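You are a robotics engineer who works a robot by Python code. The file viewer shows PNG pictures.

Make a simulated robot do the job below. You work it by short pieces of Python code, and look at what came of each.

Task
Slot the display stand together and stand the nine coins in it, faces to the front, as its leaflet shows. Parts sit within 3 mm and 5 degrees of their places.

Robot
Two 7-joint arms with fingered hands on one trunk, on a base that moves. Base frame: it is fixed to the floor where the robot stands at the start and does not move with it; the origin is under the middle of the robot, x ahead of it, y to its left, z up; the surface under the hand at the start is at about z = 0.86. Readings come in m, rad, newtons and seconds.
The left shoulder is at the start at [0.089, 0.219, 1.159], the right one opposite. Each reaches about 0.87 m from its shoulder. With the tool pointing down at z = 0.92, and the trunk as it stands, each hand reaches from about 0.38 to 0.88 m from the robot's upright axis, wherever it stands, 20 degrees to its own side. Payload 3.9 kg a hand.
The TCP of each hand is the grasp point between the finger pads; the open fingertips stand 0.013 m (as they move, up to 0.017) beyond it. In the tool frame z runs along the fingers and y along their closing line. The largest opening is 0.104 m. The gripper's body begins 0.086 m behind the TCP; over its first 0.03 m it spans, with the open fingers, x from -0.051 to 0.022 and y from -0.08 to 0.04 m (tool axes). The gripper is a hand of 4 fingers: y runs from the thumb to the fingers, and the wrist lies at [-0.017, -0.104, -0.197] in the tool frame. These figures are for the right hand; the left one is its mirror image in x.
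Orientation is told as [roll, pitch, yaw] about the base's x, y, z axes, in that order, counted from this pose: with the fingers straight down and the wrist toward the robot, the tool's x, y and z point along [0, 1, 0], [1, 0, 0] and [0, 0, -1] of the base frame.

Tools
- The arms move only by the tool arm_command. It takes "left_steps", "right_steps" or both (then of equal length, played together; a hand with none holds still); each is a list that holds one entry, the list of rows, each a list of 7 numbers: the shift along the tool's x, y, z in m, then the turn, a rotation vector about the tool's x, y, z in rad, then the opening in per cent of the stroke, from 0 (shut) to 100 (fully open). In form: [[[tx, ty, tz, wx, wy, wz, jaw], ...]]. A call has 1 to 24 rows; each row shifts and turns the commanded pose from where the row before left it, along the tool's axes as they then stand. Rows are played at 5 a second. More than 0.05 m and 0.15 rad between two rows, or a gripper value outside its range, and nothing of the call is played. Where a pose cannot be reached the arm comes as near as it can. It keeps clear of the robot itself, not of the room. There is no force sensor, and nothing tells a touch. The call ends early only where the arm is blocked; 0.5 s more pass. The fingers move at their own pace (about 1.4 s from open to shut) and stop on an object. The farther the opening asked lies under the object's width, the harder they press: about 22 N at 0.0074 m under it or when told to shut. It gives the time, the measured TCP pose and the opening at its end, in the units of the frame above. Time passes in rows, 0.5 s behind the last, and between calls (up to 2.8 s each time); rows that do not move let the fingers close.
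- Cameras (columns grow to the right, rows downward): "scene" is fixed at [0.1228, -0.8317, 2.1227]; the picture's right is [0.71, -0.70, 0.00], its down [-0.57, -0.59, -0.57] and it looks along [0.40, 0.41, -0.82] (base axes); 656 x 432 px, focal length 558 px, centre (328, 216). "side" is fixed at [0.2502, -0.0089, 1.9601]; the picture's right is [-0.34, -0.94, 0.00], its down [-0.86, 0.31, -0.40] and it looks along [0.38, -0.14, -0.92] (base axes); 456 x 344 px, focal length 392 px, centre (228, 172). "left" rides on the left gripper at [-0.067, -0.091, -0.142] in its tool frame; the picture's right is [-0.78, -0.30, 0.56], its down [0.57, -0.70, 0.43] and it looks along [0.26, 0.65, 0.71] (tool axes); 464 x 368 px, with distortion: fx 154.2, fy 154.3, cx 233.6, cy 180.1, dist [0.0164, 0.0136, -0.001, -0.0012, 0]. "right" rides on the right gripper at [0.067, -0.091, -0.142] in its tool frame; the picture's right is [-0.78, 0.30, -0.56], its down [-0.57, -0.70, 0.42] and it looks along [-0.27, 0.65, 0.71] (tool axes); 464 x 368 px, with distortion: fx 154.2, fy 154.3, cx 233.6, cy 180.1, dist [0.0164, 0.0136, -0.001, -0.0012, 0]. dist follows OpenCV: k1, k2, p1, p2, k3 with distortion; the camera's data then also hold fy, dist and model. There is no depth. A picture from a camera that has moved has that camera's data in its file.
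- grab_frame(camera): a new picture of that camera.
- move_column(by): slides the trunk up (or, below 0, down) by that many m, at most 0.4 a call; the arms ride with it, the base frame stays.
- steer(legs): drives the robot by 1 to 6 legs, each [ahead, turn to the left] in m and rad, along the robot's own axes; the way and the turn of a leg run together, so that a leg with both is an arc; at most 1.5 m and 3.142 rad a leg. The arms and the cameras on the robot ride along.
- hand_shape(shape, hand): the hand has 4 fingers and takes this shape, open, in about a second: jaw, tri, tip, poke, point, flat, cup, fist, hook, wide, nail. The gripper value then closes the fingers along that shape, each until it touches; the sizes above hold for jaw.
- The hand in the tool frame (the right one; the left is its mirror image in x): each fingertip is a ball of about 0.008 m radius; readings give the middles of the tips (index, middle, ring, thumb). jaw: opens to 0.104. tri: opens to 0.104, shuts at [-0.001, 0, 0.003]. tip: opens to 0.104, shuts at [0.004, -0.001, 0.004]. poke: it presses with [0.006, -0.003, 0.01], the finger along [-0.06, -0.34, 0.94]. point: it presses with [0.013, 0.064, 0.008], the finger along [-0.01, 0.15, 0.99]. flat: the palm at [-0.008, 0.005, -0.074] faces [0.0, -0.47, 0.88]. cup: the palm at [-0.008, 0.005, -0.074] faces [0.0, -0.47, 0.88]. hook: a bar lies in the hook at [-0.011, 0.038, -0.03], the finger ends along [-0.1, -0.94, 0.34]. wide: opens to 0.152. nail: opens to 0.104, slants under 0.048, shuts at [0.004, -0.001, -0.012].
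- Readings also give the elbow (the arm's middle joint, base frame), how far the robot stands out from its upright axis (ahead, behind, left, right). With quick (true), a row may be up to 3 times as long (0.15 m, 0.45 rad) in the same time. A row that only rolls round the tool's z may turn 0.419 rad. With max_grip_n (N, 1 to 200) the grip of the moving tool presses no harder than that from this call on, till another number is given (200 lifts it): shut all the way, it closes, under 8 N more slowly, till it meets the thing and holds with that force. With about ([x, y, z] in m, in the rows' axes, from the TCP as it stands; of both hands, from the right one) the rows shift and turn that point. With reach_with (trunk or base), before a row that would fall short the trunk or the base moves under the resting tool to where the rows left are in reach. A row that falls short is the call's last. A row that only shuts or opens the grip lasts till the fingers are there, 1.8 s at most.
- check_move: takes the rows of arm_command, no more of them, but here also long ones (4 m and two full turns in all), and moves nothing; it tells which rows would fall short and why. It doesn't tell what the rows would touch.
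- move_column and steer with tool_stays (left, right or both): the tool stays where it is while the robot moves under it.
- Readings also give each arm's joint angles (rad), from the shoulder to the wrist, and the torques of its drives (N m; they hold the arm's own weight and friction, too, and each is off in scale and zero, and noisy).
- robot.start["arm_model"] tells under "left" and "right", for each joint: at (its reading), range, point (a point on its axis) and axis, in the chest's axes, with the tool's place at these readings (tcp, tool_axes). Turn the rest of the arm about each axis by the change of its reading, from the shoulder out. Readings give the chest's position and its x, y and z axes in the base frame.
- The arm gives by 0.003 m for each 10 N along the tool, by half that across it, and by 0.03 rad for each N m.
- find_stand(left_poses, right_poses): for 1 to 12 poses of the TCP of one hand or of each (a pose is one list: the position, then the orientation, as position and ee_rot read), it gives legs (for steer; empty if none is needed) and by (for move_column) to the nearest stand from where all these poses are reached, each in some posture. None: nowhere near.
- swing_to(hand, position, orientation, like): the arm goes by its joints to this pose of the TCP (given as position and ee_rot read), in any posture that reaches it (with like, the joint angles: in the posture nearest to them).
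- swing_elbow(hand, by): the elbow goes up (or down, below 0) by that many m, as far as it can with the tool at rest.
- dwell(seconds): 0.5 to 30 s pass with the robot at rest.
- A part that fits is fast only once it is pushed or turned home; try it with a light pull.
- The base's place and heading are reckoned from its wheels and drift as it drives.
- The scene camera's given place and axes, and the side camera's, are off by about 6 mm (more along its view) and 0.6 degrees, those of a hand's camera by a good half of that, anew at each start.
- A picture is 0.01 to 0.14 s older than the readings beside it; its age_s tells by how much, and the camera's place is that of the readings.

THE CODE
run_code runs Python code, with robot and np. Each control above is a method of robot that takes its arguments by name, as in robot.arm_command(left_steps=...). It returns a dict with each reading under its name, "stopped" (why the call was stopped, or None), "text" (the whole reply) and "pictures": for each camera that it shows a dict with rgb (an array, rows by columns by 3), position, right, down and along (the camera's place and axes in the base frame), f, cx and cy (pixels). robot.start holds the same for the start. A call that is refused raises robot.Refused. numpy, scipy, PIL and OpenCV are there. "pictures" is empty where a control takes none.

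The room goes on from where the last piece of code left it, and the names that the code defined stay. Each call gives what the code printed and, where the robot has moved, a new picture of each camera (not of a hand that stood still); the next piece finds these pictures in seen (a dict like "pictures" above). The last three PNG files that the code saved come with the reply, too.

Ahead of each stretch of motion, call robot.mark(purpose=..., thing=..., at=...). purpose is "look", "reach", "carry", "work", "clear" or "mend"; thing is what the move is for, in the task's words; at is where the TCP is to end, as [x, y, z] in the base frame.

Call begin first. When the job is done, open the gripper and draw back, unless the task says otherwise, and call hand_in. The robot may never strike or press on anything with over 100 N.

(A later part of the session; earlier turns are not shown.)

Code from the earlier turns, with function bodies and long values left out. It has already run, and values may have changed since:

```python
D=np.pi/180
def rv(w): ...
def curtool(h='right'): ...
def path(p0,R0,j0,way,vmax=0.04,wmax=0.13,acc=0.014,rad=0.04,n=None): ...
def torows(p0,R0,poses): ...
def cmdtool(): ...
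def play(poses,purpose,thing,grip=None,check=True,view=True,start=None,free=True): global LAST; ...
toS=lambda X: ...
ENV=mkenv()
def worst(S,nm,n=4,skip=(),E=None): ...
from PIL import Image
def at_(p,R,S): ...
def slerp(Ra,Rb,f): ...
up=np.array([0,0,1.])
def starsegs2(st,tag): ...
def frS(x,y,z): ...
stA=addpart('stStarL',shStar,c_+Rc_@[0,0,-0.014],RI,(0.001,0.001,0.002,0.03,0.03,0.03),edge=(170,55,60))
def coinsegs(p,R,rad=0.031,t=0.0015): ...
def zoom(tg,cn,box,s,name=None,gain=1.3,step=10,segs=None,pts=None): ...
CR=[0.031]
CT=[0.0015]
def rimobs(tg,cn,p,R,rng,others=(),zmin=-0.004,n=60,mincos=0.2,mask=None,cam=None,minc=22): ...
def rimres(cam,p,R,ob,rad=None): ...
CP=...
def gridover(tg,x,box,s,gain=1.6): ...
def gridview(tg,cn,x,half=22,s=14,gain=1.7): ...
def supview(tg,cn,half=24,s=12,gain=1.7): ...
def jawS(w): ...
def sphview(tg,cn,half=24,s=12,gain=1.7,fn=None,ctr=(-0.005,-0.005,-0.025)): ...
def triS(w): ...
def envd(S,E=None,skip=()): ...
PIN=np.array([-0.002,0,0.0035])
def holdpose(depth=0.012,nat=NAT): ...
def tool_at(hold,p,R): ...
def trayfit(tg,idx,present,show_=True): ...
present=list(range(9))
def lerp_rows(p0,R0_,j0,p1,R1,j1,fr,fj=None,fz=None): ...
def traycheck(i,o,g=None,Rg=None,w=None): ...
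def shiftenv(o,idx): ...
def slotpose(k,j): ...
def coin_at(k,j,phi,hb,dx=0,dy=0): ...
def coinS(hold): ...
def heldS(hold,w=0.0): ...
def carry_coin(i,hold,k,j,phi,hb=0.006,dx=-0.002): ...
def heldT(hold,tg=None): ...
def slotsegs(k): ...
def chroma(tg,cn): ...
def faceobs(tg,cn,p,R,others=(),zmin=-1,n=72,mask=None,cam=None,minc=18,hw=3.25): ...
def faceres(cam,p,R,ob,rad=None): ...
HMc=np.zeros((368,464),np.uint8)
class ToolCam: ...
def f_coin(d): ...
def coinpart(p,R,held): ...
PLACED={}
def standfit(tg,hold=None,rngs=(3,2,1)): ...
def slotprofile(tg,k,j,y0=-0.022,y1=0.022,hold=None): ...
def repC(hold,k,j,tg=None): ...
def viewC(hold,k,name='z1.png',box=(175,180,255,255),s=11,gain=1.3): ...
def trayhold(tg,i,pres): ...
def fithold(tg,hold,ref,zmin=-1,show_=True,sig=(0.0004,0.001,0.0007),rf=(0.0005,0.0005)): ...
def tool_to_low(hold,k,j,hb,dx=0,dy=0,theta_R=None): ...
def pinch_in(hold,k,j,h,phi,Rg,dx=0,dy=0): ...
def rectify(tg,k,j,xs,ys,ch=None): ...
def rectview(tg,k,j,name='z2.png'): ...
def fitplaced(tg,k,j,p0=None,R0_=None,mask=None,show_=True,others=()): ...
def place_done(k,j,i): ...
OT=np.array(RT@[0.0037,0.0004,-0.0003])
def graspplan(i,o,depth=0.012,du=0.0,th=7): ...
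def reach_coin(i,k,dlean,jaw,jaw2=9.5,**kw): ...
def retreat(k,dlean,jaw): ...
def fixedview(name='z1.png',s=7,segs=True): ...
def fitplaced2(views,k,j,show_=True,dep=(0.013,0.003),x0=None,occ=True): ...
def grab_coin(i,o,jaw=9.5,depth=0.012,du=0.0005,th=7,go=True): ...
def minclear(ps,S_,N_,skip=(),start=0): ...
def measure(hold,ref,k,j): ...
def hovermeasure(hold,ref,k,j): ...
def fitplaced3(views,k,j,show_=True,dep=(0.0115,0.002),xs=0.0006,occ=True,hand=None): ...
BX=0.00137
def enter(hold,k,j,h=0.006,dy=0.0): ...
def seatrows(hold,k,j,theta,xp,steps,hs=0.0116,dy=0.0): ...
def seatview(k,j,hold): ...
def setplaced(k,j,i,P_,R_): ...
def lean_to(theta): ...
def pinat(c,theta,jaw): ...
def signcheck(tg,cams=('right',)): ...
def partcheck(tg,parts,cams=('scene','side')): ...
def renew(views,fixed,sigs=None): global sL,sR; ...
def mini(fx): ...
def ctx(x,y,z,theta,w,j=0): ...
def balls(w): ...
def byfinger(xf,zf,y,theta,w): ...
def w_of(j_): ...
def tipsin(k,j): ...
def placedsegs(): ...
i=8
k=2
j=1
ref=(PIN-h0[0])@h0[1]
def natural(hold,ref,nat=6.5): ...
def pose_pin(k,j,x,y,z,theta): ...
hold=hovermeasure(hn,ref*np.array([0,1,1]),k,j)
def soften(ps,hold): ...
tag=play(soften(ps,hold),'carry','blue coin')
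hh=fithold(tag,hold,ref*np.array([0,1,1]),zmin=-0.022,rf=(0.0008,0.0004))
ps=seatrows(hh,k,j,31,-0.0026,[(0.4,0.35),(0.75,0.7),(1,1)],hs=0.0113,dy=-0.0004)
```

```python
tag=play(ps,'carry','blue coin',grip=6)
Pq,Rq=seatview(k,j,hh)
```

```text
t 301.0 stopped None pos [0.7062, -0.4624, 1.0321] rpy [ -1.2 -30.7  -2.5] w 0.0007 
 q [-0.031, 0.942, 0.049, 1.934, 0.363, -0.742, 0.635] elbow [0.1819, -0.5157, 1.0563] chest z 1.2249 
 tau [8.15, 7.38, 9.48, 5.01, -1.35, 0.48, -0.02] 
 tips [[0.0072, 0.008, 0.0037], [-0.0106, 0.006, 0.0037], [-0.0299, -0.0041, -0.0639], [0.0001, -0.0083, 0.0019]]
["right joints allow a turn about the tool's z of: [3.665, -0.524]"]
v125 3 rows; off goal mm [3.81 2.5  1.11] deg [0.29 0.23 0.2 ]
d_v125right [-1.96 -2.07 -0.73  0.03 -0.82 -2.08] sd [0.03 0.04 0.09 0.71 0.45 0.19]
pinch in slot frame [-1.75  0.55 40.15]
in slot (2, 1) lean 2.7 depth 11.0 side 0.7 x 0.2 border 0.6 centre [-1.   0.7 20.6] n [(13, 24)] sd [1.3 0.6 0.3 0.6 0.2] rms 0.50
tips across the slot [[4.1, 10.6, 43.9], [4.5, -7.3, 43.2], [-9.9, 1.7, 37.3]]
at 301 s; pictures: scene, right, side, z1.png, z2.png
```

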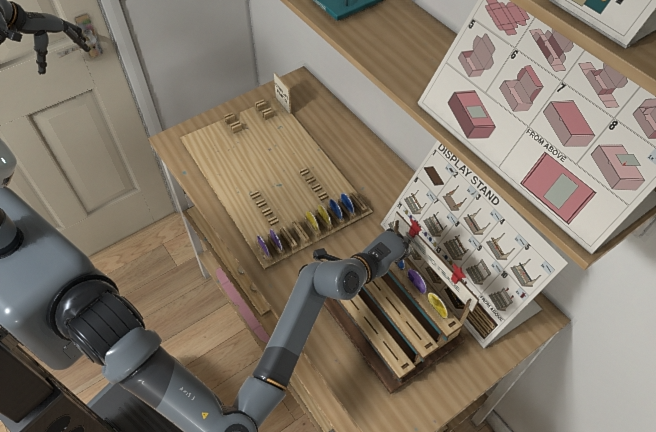

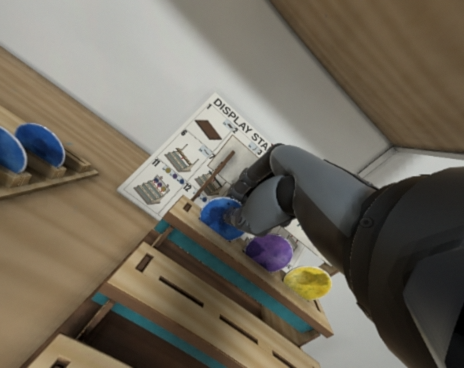

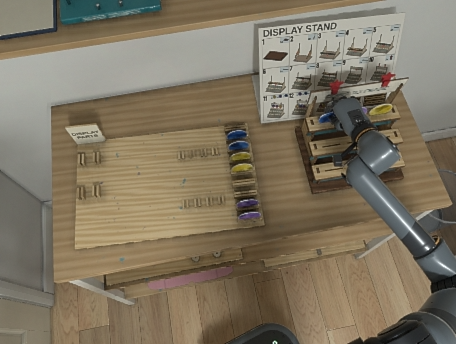

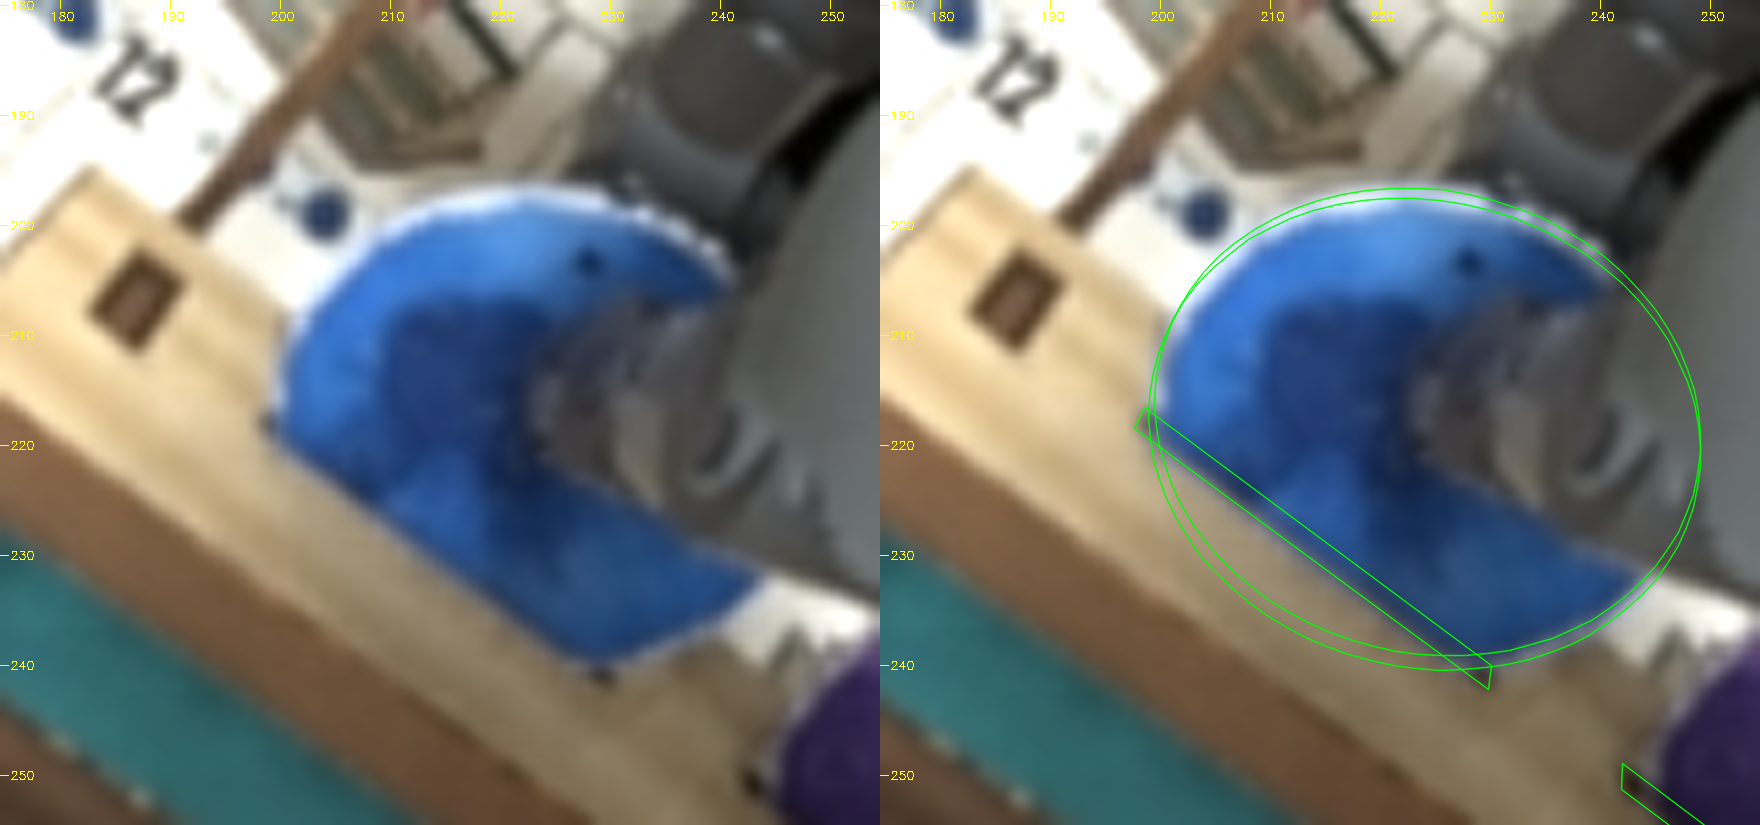

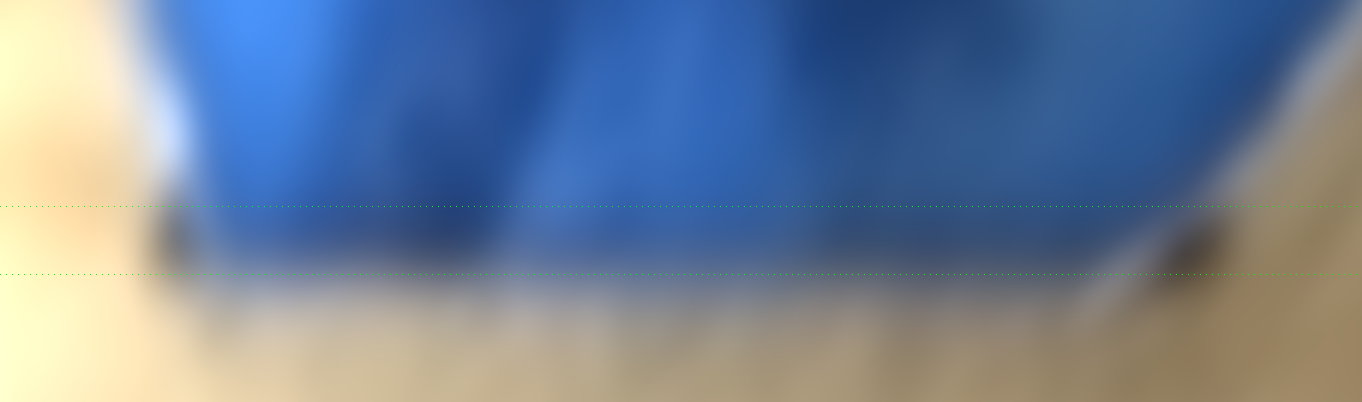

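```python
pc,Rc=cmdtool()
tag=play([(pc,Rc,7.0)],'clear','blue coin',start=(pc,Rc))
Pq,Rq=seatview(k,j,hh)
tp,tR=curtool(); print(worst(at_(tp,tR,triS(0.0083)[0]),triS(0.0083)[1],4))
```

```text
t 303.1 stopped None pos [0.7066, -0.4624, 1.0322] rpy [ -1.1 -30.8  -2.5] w 0.007 
 q [-0.031, 0.942, 0.049, 1.934, 0.363, -0.742, 0.635] elbow [0.1819, -0.5157, 1.0563] chest z 1.2249 
 tau [8.16, 7.65, 9.72, 6.4, -1.54, 0.56, 0.12] 
 tips [[0.0078, 0.0102, 0.0032], [-0.0111, 0.012, 0.0036], [-0.0297, -0.0077, -0.0536], [0.0, -0.0129, 0.0024]]
["right joints allow a turn about the tool's z of: [3.665, -0.524]"]
v126 1 rows; off goal mm [3.8  2.44 1.07] deg [0.29 0.16 0.09]
d_v126right [-2.19 -2.16 -0.7   0.47 -0.53 -1.34] sd [0.03 0.04 0.09 0.7  0.44 0.19]
pinch in slot frame [-1.34  0.28 40.16]
in slot (2, 1) lean 3.6 depth 11.0 side 1.9 x 0.2 border 0.6 centre [-1.4  1.9 20.5] n [(14, 25)] sd [1.2 0.6 0.3 0.6 0.2] rms 0.46
tips across the slot [[6.1, 11.1, 45.5], [10.0, -7.5, 46.3], [-13.1, 0.8, 34.5]]
middle-clipL 3; middle-sign 7; middle-starL 12; index-sign 15
at 303 s; pictures: scene, right, side, z1.png, z2.png
```

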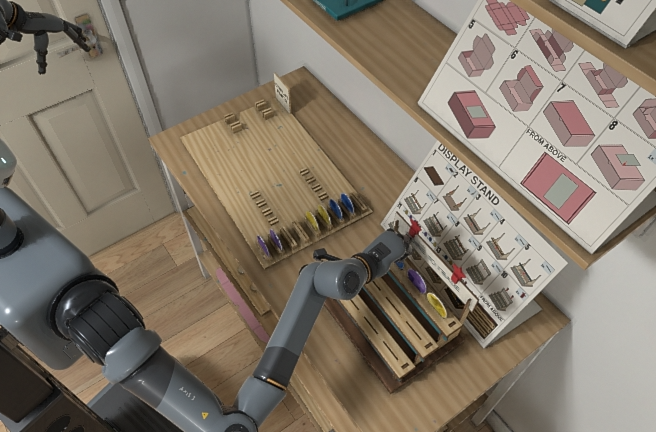

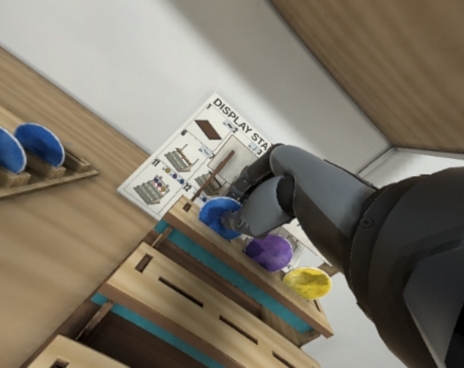

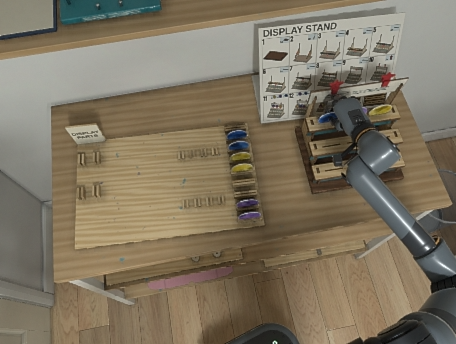

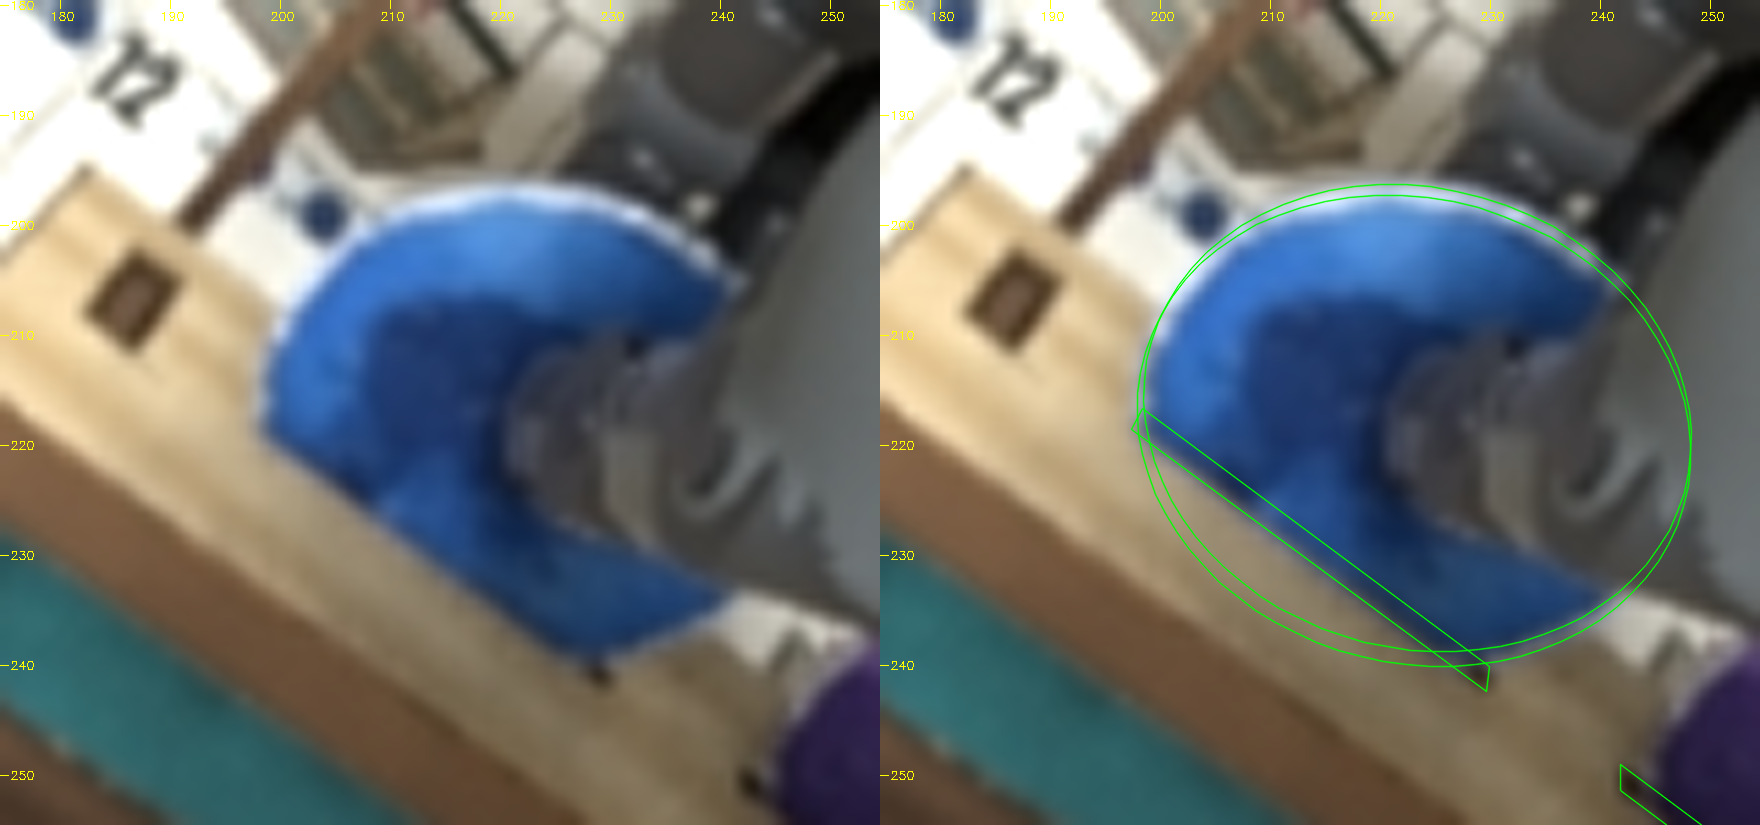

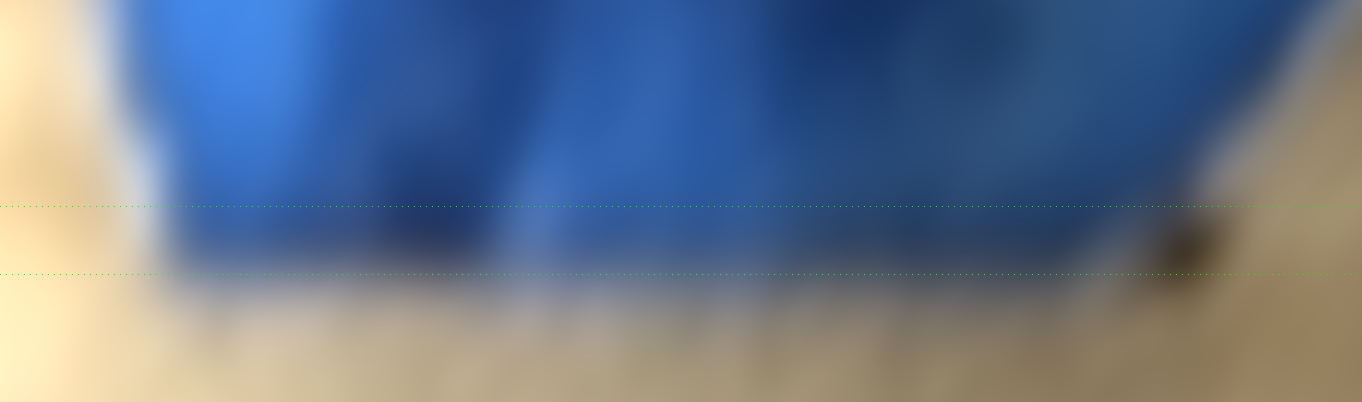

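```python
setplaced(k,j,i,Pq,Rq)
sg=starsegs2(stA,tag) if False else None
ims=[]
for t_ in ('v121','v125',tag):
    ims.append(np.vstack([zoom(t_,'side',(320,72,360,112),15),zoom(t_,'scene',(388,212,428,252),15)]))
Image.fromarray(np.hstack(ims)).save('z1.png')
tp,tR=cmdtool(); p,R=slotpose(k,j)
fm=np.array([-0.0017,0.011,0.0035]); f0=tp+tR@fm
pre=[]
for dx,dy,dz,dl,jw in [(0,-0.0003,0.001,3.5,7.0),(-0.0004,-0.0005,0.007,6,7.0),(-0.002,0,0.019,6,8),(-0.008,0.006,0.034,5,9.5)]:
    Rn=rv(-R[:,1]*dl*D)@tR
    pre.append((f0+R@np.array([dx,dy,dz])-Rn@fm,Rn,jw))
    S_,N_=triS(w_of(jw)); print(worst(at_(pre[-1][0],Rn,S_),N_,5))
print(np.round(R.T@(tp-curtool()[0])*1000,1))
```

```text
thumb-placed21 1; index-placed21 1; middle-placed21 4; middle-clipL 6; middle-sign 9
thumb-placed21 0; index-placed21 2; middle-placed21 4; middle-clipL 7; middle-sign 11
thumb-placed21 1; middle-clipL 7; index-placed21 8; middle-placed21 10; middle-sign 12
middle-clipL 11; thumb-placed21 13; middle-starL 16; middle-sign 17; middle-placed21 22
[-0.6  0.1  0.2]
at 303 s; pictures: z1.png
```

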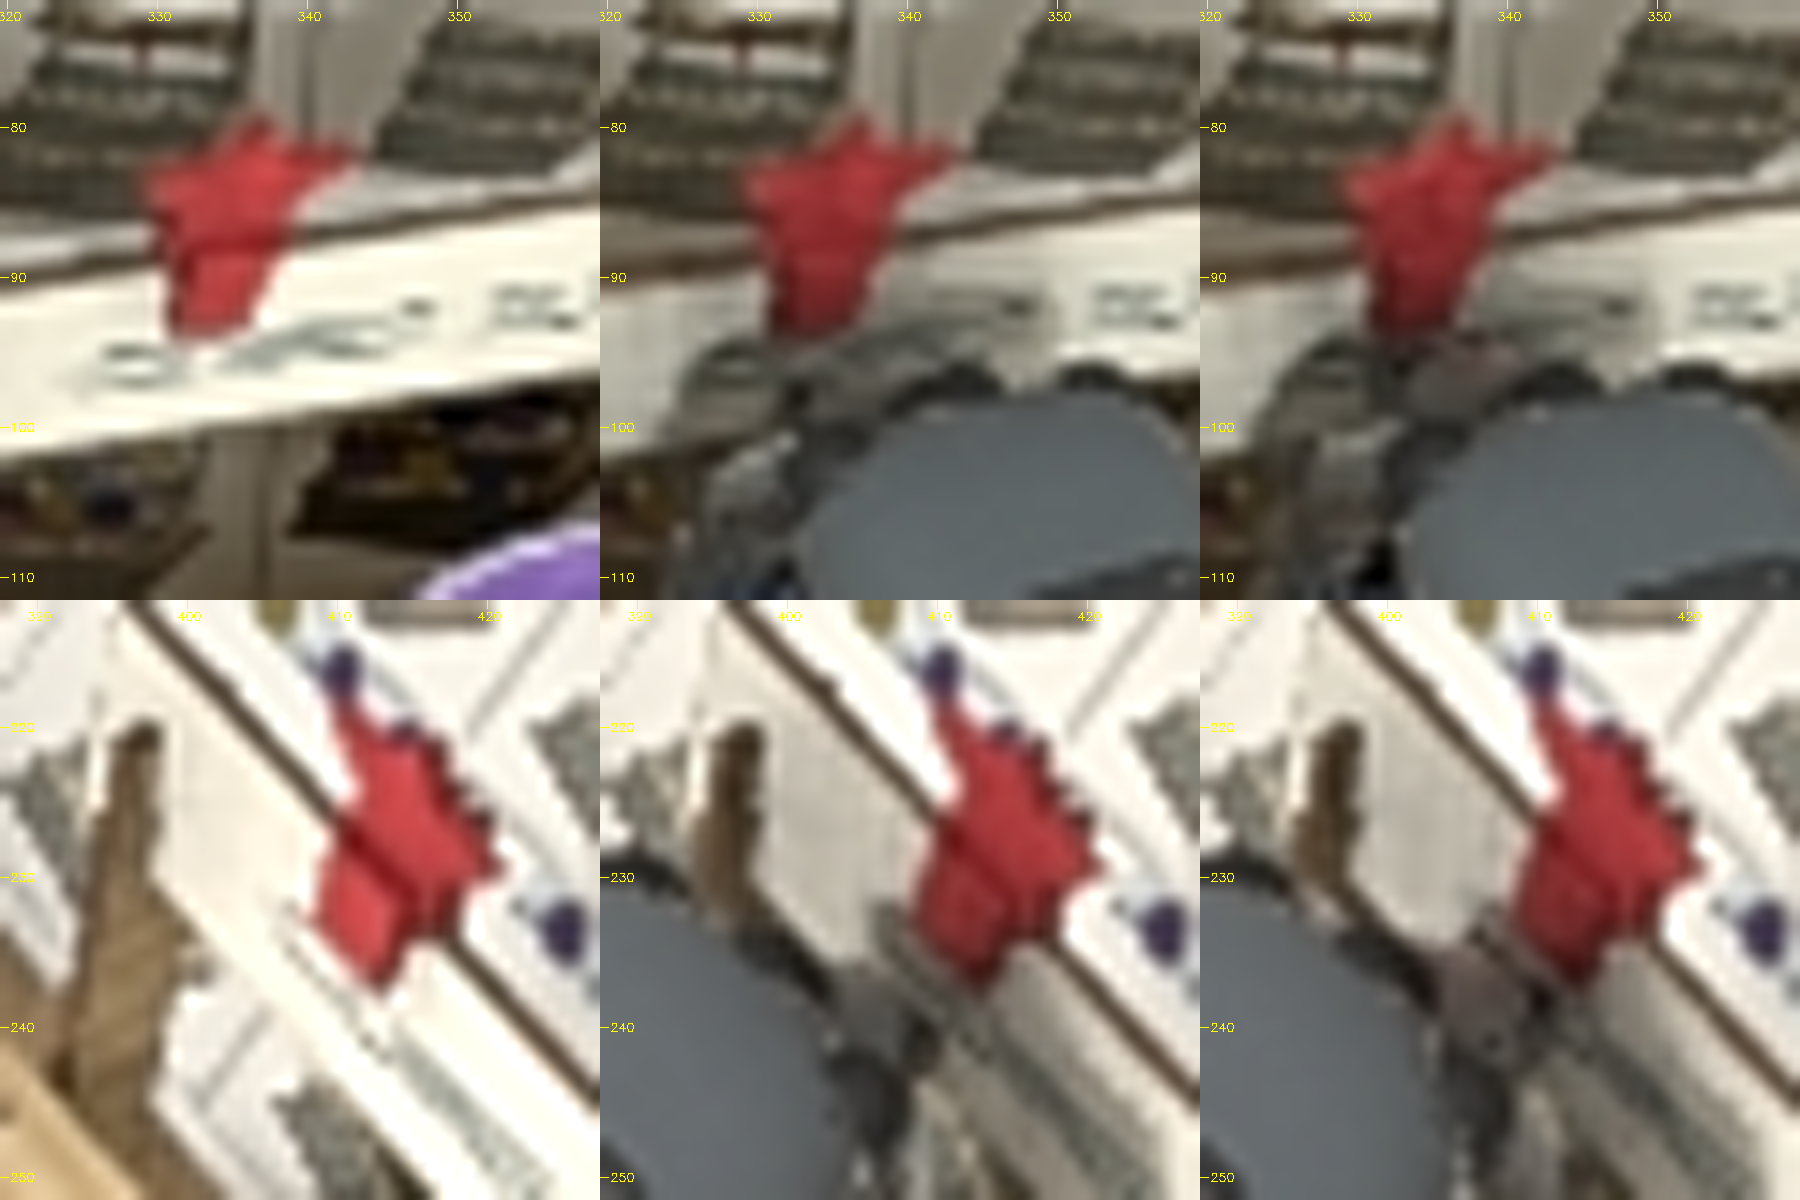

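```python
def reach2(i,pre,jaw2=9.5,way=None,**kw):
    g_,Rg_=graspplan(i,OT,**kw); g_=g_+up*0.024
    p0,R0_,j0=pre[-1]; s0=toS(p0)*1000; gs=toS(g_)*1000
    if way is None:
        way=[(frS(s0[0]-22,s0[1]+30,s0[2]+8),slerp(R0_,Rg_,0.12),jaw2),(frS((s0[0]+gs[0])/2-10,max(200,s0[1]+90),max(gs[2]+50,(s0[2]+gs[2])/2+25)),slerp(R0_,Rg_,0.65),jaw2)]
    way=way+[(g_+up*0.03,Rg_,jaw2),(g_,Rg_,jaw2)]
    return pre+path(p0,R0_,j0,way,vmax=0.048,acc=0.018,rad=[0.015,0.06,0.025,0][-len(way):])
tp,tR=cmdtool(); st_=(tp,tR); p,R=slotpose(k,j); f0=tp+tR@fm
pre=[]
for dx,dy,dz,dl,jw in [(0,-0.0003,0.001,3.5,7.0),(-0.0012,-0.0005,0.007,5,9.0),(-0.0035,0,0.019,5,9.5),(-0.009,0.006,0.033,4,9.5)]:
    Rn=rv(-R[:,1]*dl*D)@tR
    pre.append((f0+R@np.array([dx,dy,dz])-Rn@fm,Rn,jw))
    S_,N_=triS(w_of(jw)); print(worst(at_(pre[-1][0],Rn,S_),N_,5))
ps=reach2(1,pre)
for q_ in ps: print(np.round(toS(q_[0])*1000,1),round(np.arcsin(q_[1][2,1])/D,1),round(q_[2],1))
minclear(ps,*triS(0.011),start=3)
```

```text
thumb-placed21 1; index-placed21 1; middle-placed21 4; middle-clipL 6; middle-sign 9
index-placed21 2; thumb-placed21 2; middle-placed21 4; middle-clipL 7; middle-sign 10
thumb-placed21 4; middle-clipL 7; index-placed21 8; middle-placed21 10; middle-sign 12
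middle-clipL 12; thumb-placed21 14; middle-starL 17; middle-sign 17; middle-placed21 20
[ 47.8  76.  154.4] 34.4 7.0
[ 46.7  75.8 160.1] 35.9 9.0
[ 44.4  76.3 172.1] 35.9 9.5
[ 38.8  82.3 186.3] 34.9 9.5
[ 32.   91.7 188.8] 33.8 9.5
[ 15.3 114.2 191.9] 31.1 9.5
[-10.4 147.7 176.9] 25.6 9.5
[-35.4 181.6 160.6] 20.3 9.5
[-57.9 217.4 144.8] 16.1 9.5
[-77.8 254.9 129.6] 13.0 9.5
[-96.7 293.2 114.6] 10.3 9.5
[-115.5  331.2   99.4] 7.6 9.5
[-120.1  340.5   77.9] 7.0 9.5
[-120.1  340.5   66. ] 7.0 9.5
margin 0.22; thumb-coin1 6@13; middle-clipL 12@3; middle-coin1 12@13; index-coin1 13@13; thumb-placed21 14@3; middle-starL 17@3; middle-sign 17@3; thumb-coin0 19@13
at 303 s; pictures: none, as the robot has not moved
```

```python
tag=play(ps,'reach','purple coin',start=st_)
o_=trayfit(tag,[0,1,4],present); traycheck(1,o_)
def allplaced(views=None):
    for (kk,jj) in list(PLACED):
        fitplaced3([(tag,'scene',None),(tag,'side',None)],kk,jj,dep=(0.0113,0.0005))
allplaced()
fixedview()
zoom(tag,'right',(170,170,280,280),9,name='z2.png',segs=sum([coinsegs(CP[i_][0]+o_,CP[i_][1],CR[0],CT[0]) for i_ in present],[]))
```

```text
t 306.4 stopped None pos [0.5843, -0.1742, 0.9445] rpy [  0.1  -7.1 -12.3] w 0.0087 
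 q [0.302, 0.627, -0.681, 2.171, -0.028, -1.648, 1.183] elbow [0.2628, -0.4212, 1.002] chest z 1.2247 
 tau [9.42, 2.11, 6.94, 7.63, -1.68, 0.25, 0.0] 
 tips [[0.0077, 0.0132, 0.0033], [-0.0107, 0.0129, 0.004], [-0.0297, -0.0077, -0.0536], [0.0, -0.0141, 0.0031]]
["right joints allow a turn about the tool's z of: [0.873, -4.538]"]
v127 14 rows; off goal mm [ 2.99  0.14 -0.46] deg [ 0.13 -0.11  0.01]
coins seen shifted (u,v,z) mm [ 3.84 -0.07 -0.78] n {0: 23, 1: 9, 4: 3} rms 0.59
tips against the coin (u,v,z over its top) mm [[16.2, 10.7, 13.1], [15.9, -7.7, 12.3], [-11.0, 3.1, 9.8]]
in slot (2, 0) lean 1.0 depth 11.3 side -0.5 x -0.2 border 0.6 centre [-0.7 -0.5 20.3] n [(11, 0), (10, 0)] sd [0.9 0.5 0.8 0.6 0.4] rms 0.34
in slot (2, -1) lean 5.2 depth 11.3 side 1.5 x -0.4 border 0.6 centre [-2.7  1.5 20.2] n [(10, 0), (11, 0)] sd [0.9 0.5 1.  0.7 0.4] rms 0.56
in slot (2, 1) lean 3.1 depth 11.3 side 1.7 x -0.1 border 0.6 centre [-1.5  1.7 20.3] n [(11, 0), (11, 0)] sd [0.8 0.5 0.7 0.6 0.4] rms 0.24
at 306 s; pictures: scene, right, side, z1.png, z2.png
```

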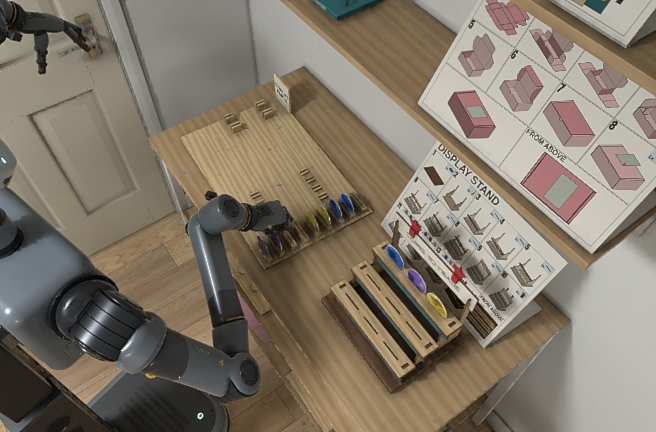

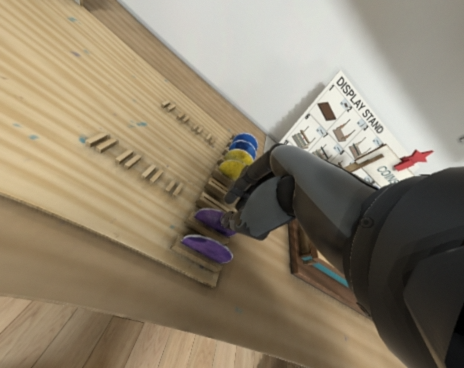

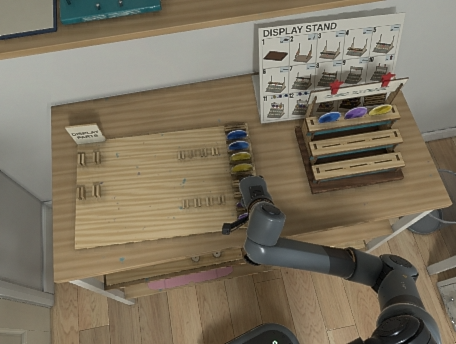

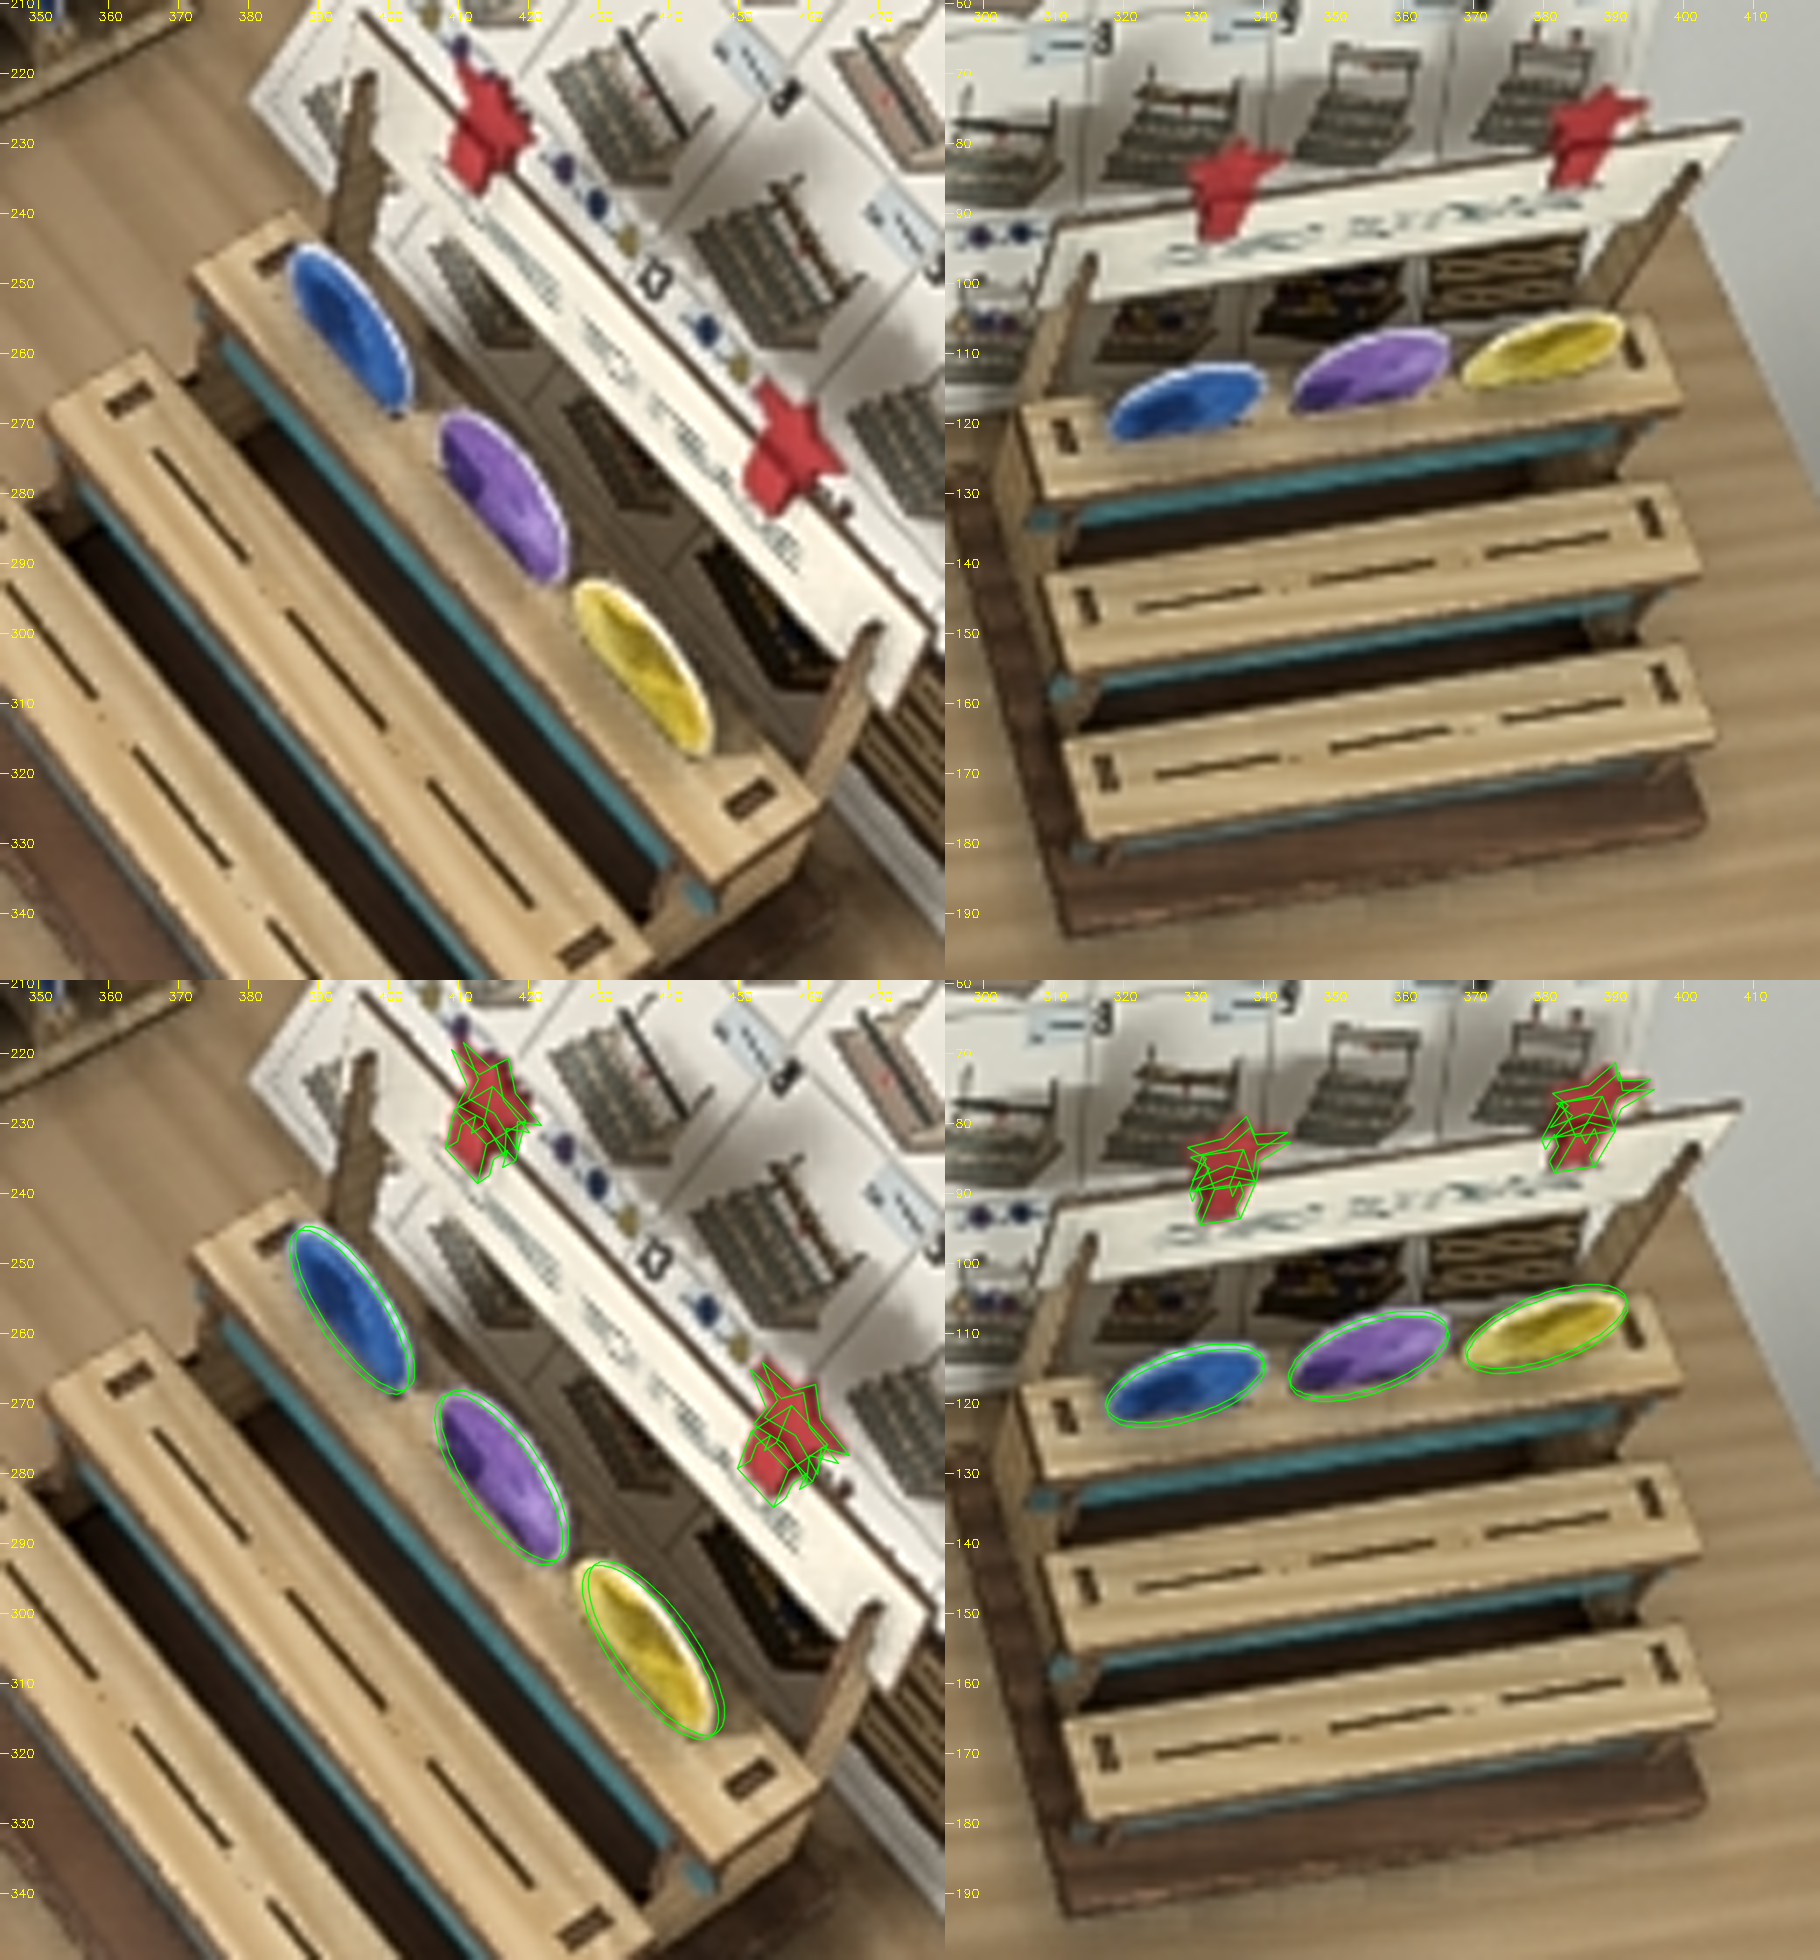

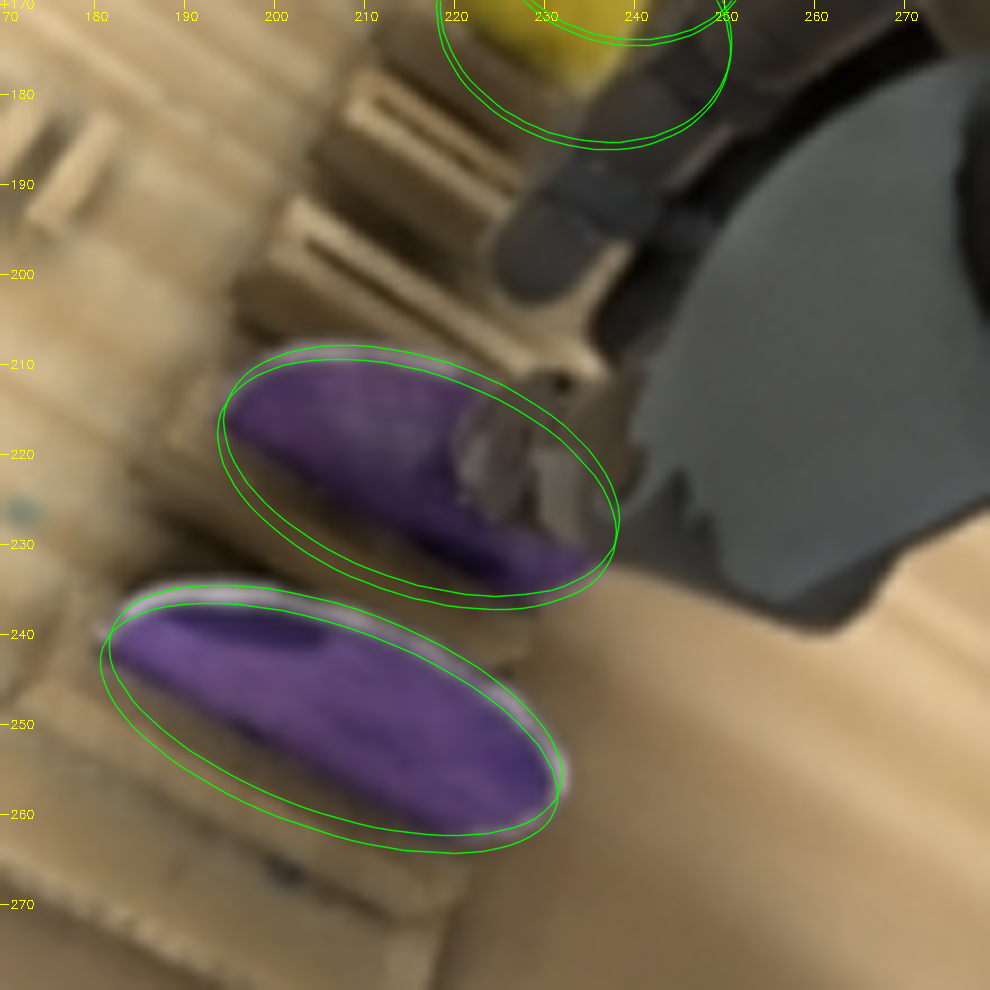

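```python
for t_ in ('v121','v122','v123','v124','v125','v126','v127'):
    print(t_)
    if t_ in ('v123','v124','v125','v126'):
        fitplaced3([(t_,'right',HMc)],2,-1,dep=(0.011,0.0005))
    try: fitplaced3([(t_,'scene',None)],2,-1,dep=(0.011,0.0005))
    except Exception as e: print(e)
ims=[]
for t_ in ('v121','v123','v124','v125','v126','v127'):
    ims.append(zoom(t_,'scene',(422,288,452,322),10))
ims2=[zoom(t_,'right',(266,245,341,310),8) for t_ in ('v123','v125','v126')]
Image.fromarray(np.vstack([np.hstack(ims),np.hstack(ims2)])).save('z1.png')
```

```text
v121
in slot (2, -1) lean 3.1 depth 11.0 side 1.6 x -0.1 border 0.6 centre [-1.5  1.6 20.5] n [(11, 0)] sd [0.9 0.5 1.1 0.6 0.4] rms 0.41
v122
in slot (2, -1) lean 3.1 depth 11.0 side 1.6 x -0.1 border 0.6 centre [-1.5  1.6 20.5] n [(11, 0)] sd [0.9 0.5 1.1 0.6 0.4] rms 0.41
v123
in slot (2, -1) lean 2.3 depth 11.2 side 0.1 x 0.2 border 0.4 centre [-0.8  0.1 20.3] n [(13, 47)] sd [0.7 0.4 0.8 0.6 0.2] rms 0.76
in slot (2, -1) lean 3.1 depth 11.0 side 1.7 x -0.1 border 0.6 centre [-1.5  1.7 20.5] n [(11, 0)] sd [0.9 0.5 1.1 0.6 0.4] rms 0.43
v124
in slot (2, -1) lean 1.4 depth 11.9 side -1.2 x 0.4 border 0.4 centre [-0.2 -1.2 19.6] n [(14, 47)] sd [0.8 0.6 0.9 0.7 0.2] rms 0.82
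in slot (2, -1) lean 3.1 depth 11.0 side 1.6 x -0.1 border 0.6 centre [-1.5  1.6 20.5] n [(11, 0)] sd [0.9 0.5 1.  0.6 0.4] rms 0.40
v125
in slot (2, -1) lean 3.1 depth 10.9 side 0.6 x 0.2 border 0.5 centre [-1.2  0.6 20.6] n [(7, 47)] sd [0.7 0.4 0.8 0.6 0.2] rms 0.27
in slot (2, -1) lean 3.5 depth 11.0 side 1.5 x -0.1 border 0.6 centre [-1.7  1.5 20.5] n [(11, 0)] sd [0.9 0.5 1.1 0.6 0.4] rms 0.43
v126
in slot (2, -1) lean 5.4 depth 11.1 side 2.0 x 0.3 border 0.6 centre [-2.1  2.  20.4] n [(8, 47)] sd [0.6 0.4 0.8 0.6 0.2] rms 0.30
in slot (2, -1) lean 5.5 depth 11.0 side 2.7 x -0.2 border 0.6 centre [-2.7  2.7 20.4] n [(11, 0)] sd [0.9 0.5 1.2 0.6 0.4] rms 0.46
v127
in slot (2, -1) lean 5.5 depth 11.0 side 2.8 x -0.2 border 0.6 centre [-2.7  2.8 20.4] n [(11, 0)] sd [0.9 0.5 1.2 0.6 0.4] rms 0.46
at 306 s; pictures: z1.png
```

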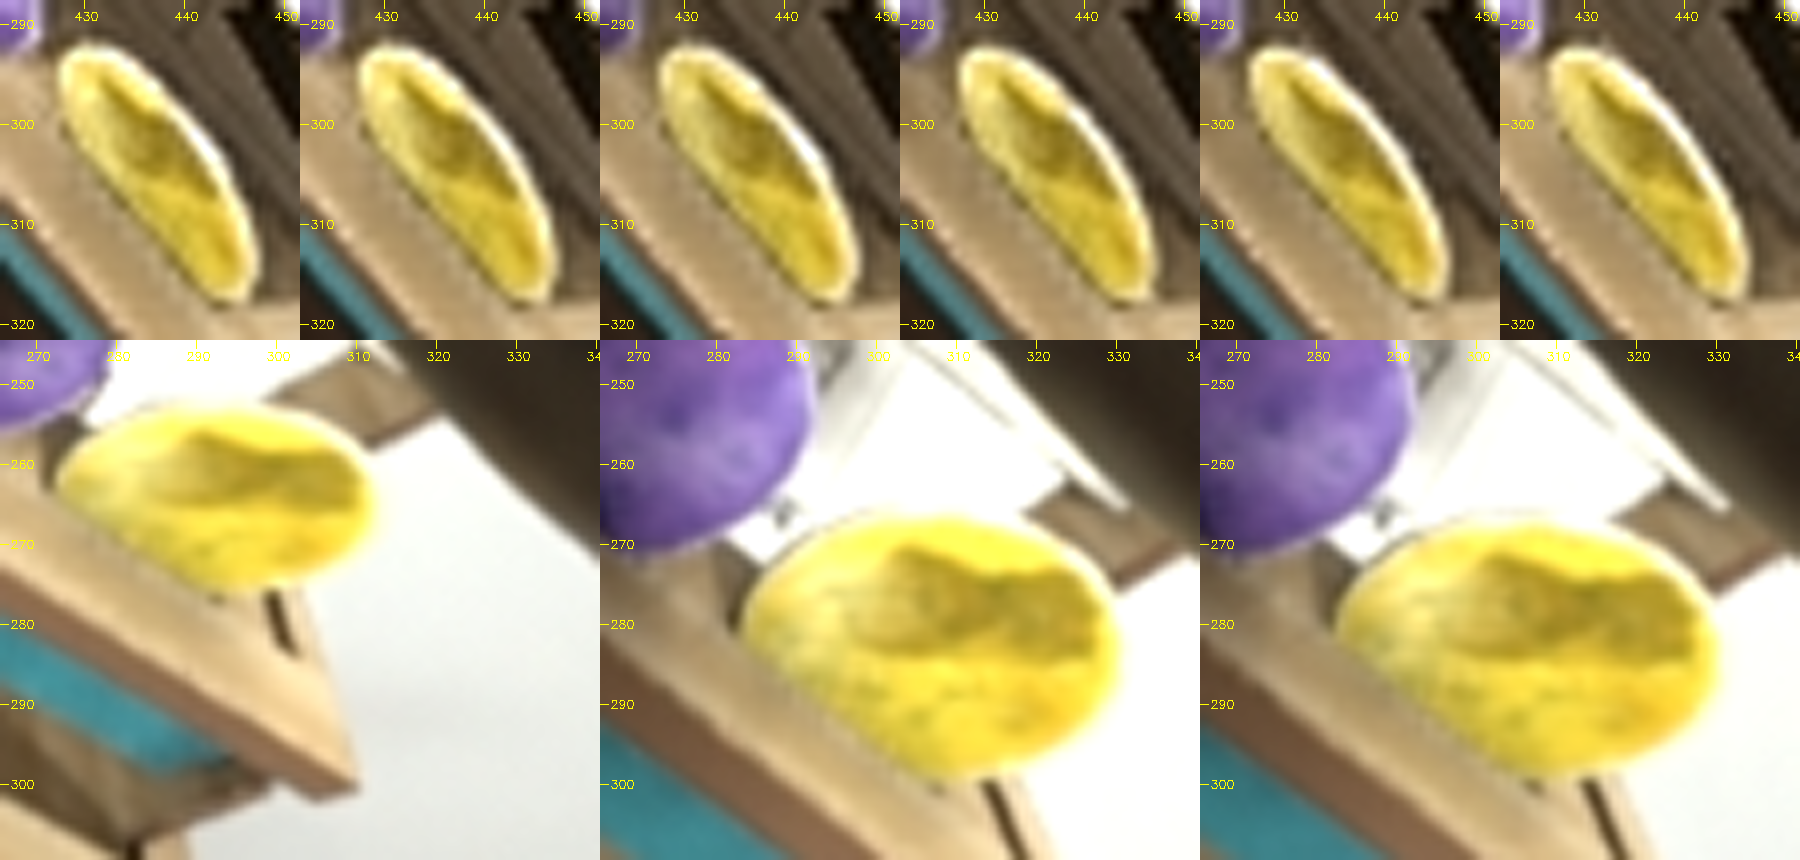

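```python
Pq,Rq=fitplaced3([('v126','right',HMc),('v127','scene',None),('v127','side',None)],2,-1,dep=(0.011,0.0005)); setplaced(2,-1,3,Pq,Rq)
i=1;k=1;j=-1
tag=grab_coin(i,o_)
present.remove(i); ENV.pop('coin%d'%i); h0=trayhold(tag,i,present); ref=(PIN-h0[0])@h0[1]
print(ref*1000)
zoom(tag,'right',(170,170,280,280),7,name='z2.png',segs=coinsegs(*heldT(h0),CR[0],CT[0]))
hn=natural(h0,ref*np.array([0,1,1])); S_,N_=heldS(hn)
for phi in (1,3,5):
    g_,Rg_=tool_at(hn,*coin_at(k,j,phi,0.0045,0.0003)); print(phi,worst(at_(g_,Rg_,S_),N_,4,skip=('shelf1',)))
    g2,R2=pinch_in(hn,k,j,0.011,1.0,Rg_,dx=BX); print('   seated, open',worst(at_(g2,R2,triS(0.011)[0]),triS(0.011)[1],4))
```

```text
in slot (2, -1) lean 5.5 depth 10.9 side 2.5 x -0.1 border 0.7 centre [-2.6  2.5 20.6] n [(8, 47), (11, 0), (11, 0)] sd [0.5 0.3 0.5 0.5 0.2] rms 0.46
move [ -2.6  -1.  -23.2] clear: thumb-coin0 1; thumb-holders 12; index-holders 14
t 308.4 stopped None pos [0.5835, -0.1736, 0.9214] rpy [ -0.2  -6.9 -12. ] w 0.0002 
 q [0.267, 0.63, -0.705, 2.143, -0.058, -1.592, 1.199] elbow [0.2535, -0.424, 0.9948] chest z 1.2247 
 tau [9.38, 1.95, 6.46, 6.98, -1.94, 0.27, 0.04] 
 tips [[0.0069, 0.0059, 0.0038], [-0.0107, 0.0061, 0.0028], [-0.0298, -0.0071, -0.0558], [0.0006, -0.008, 0.0024]]
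["right joints allow a turn about the tool's z of: [1.047, -4.538]"]
v128 5 rows; off goal mm [-0.5   1.15  1.32] deg [0.16 0.1  0.28]
coins seen shifted (u,v,z) mm [ 4.04  0.18 -2.22] n {0: 11, 4: 9} rms 0.61
in tray: hold [-2.6 -2.2 24.9] pitch 7.6 yaw -0.6 PIN in coin: depth 10.1 side 0.5 off -0.6 tips mid [-0.6 -1.   2.8] n 18 moved [ 0.3  0.1  0.   0.1 -0.2]
[-0.6433  0.5074 21.4728]
1 middle-placed2-1 17; COIN-riser1 21; index-placed2-1 26; middle-shelf2 30
   seated, open middle-placed2-1 9; middle-shelf2 15; index-shelf2 17; index-placed2-1 19
3 middle-placed2-1 20; COIN-riser1 21; index-placed2-1 29; middle-shelf2 32
   seated, open middle-placed2-1 10; middle-shelf2 16; index-shelf2 17; index-placed2-1 20
5 COIN-riser1 21; middle-placed2-1 24; index-placed2-1 32; COIN-side-11 33
   seated, open middle-placed2-1 12; middle-shelf2 16; index-shelf2 18; index-placed2-1 22
at 308 s; pictures: scene, right, side, z2.png
```

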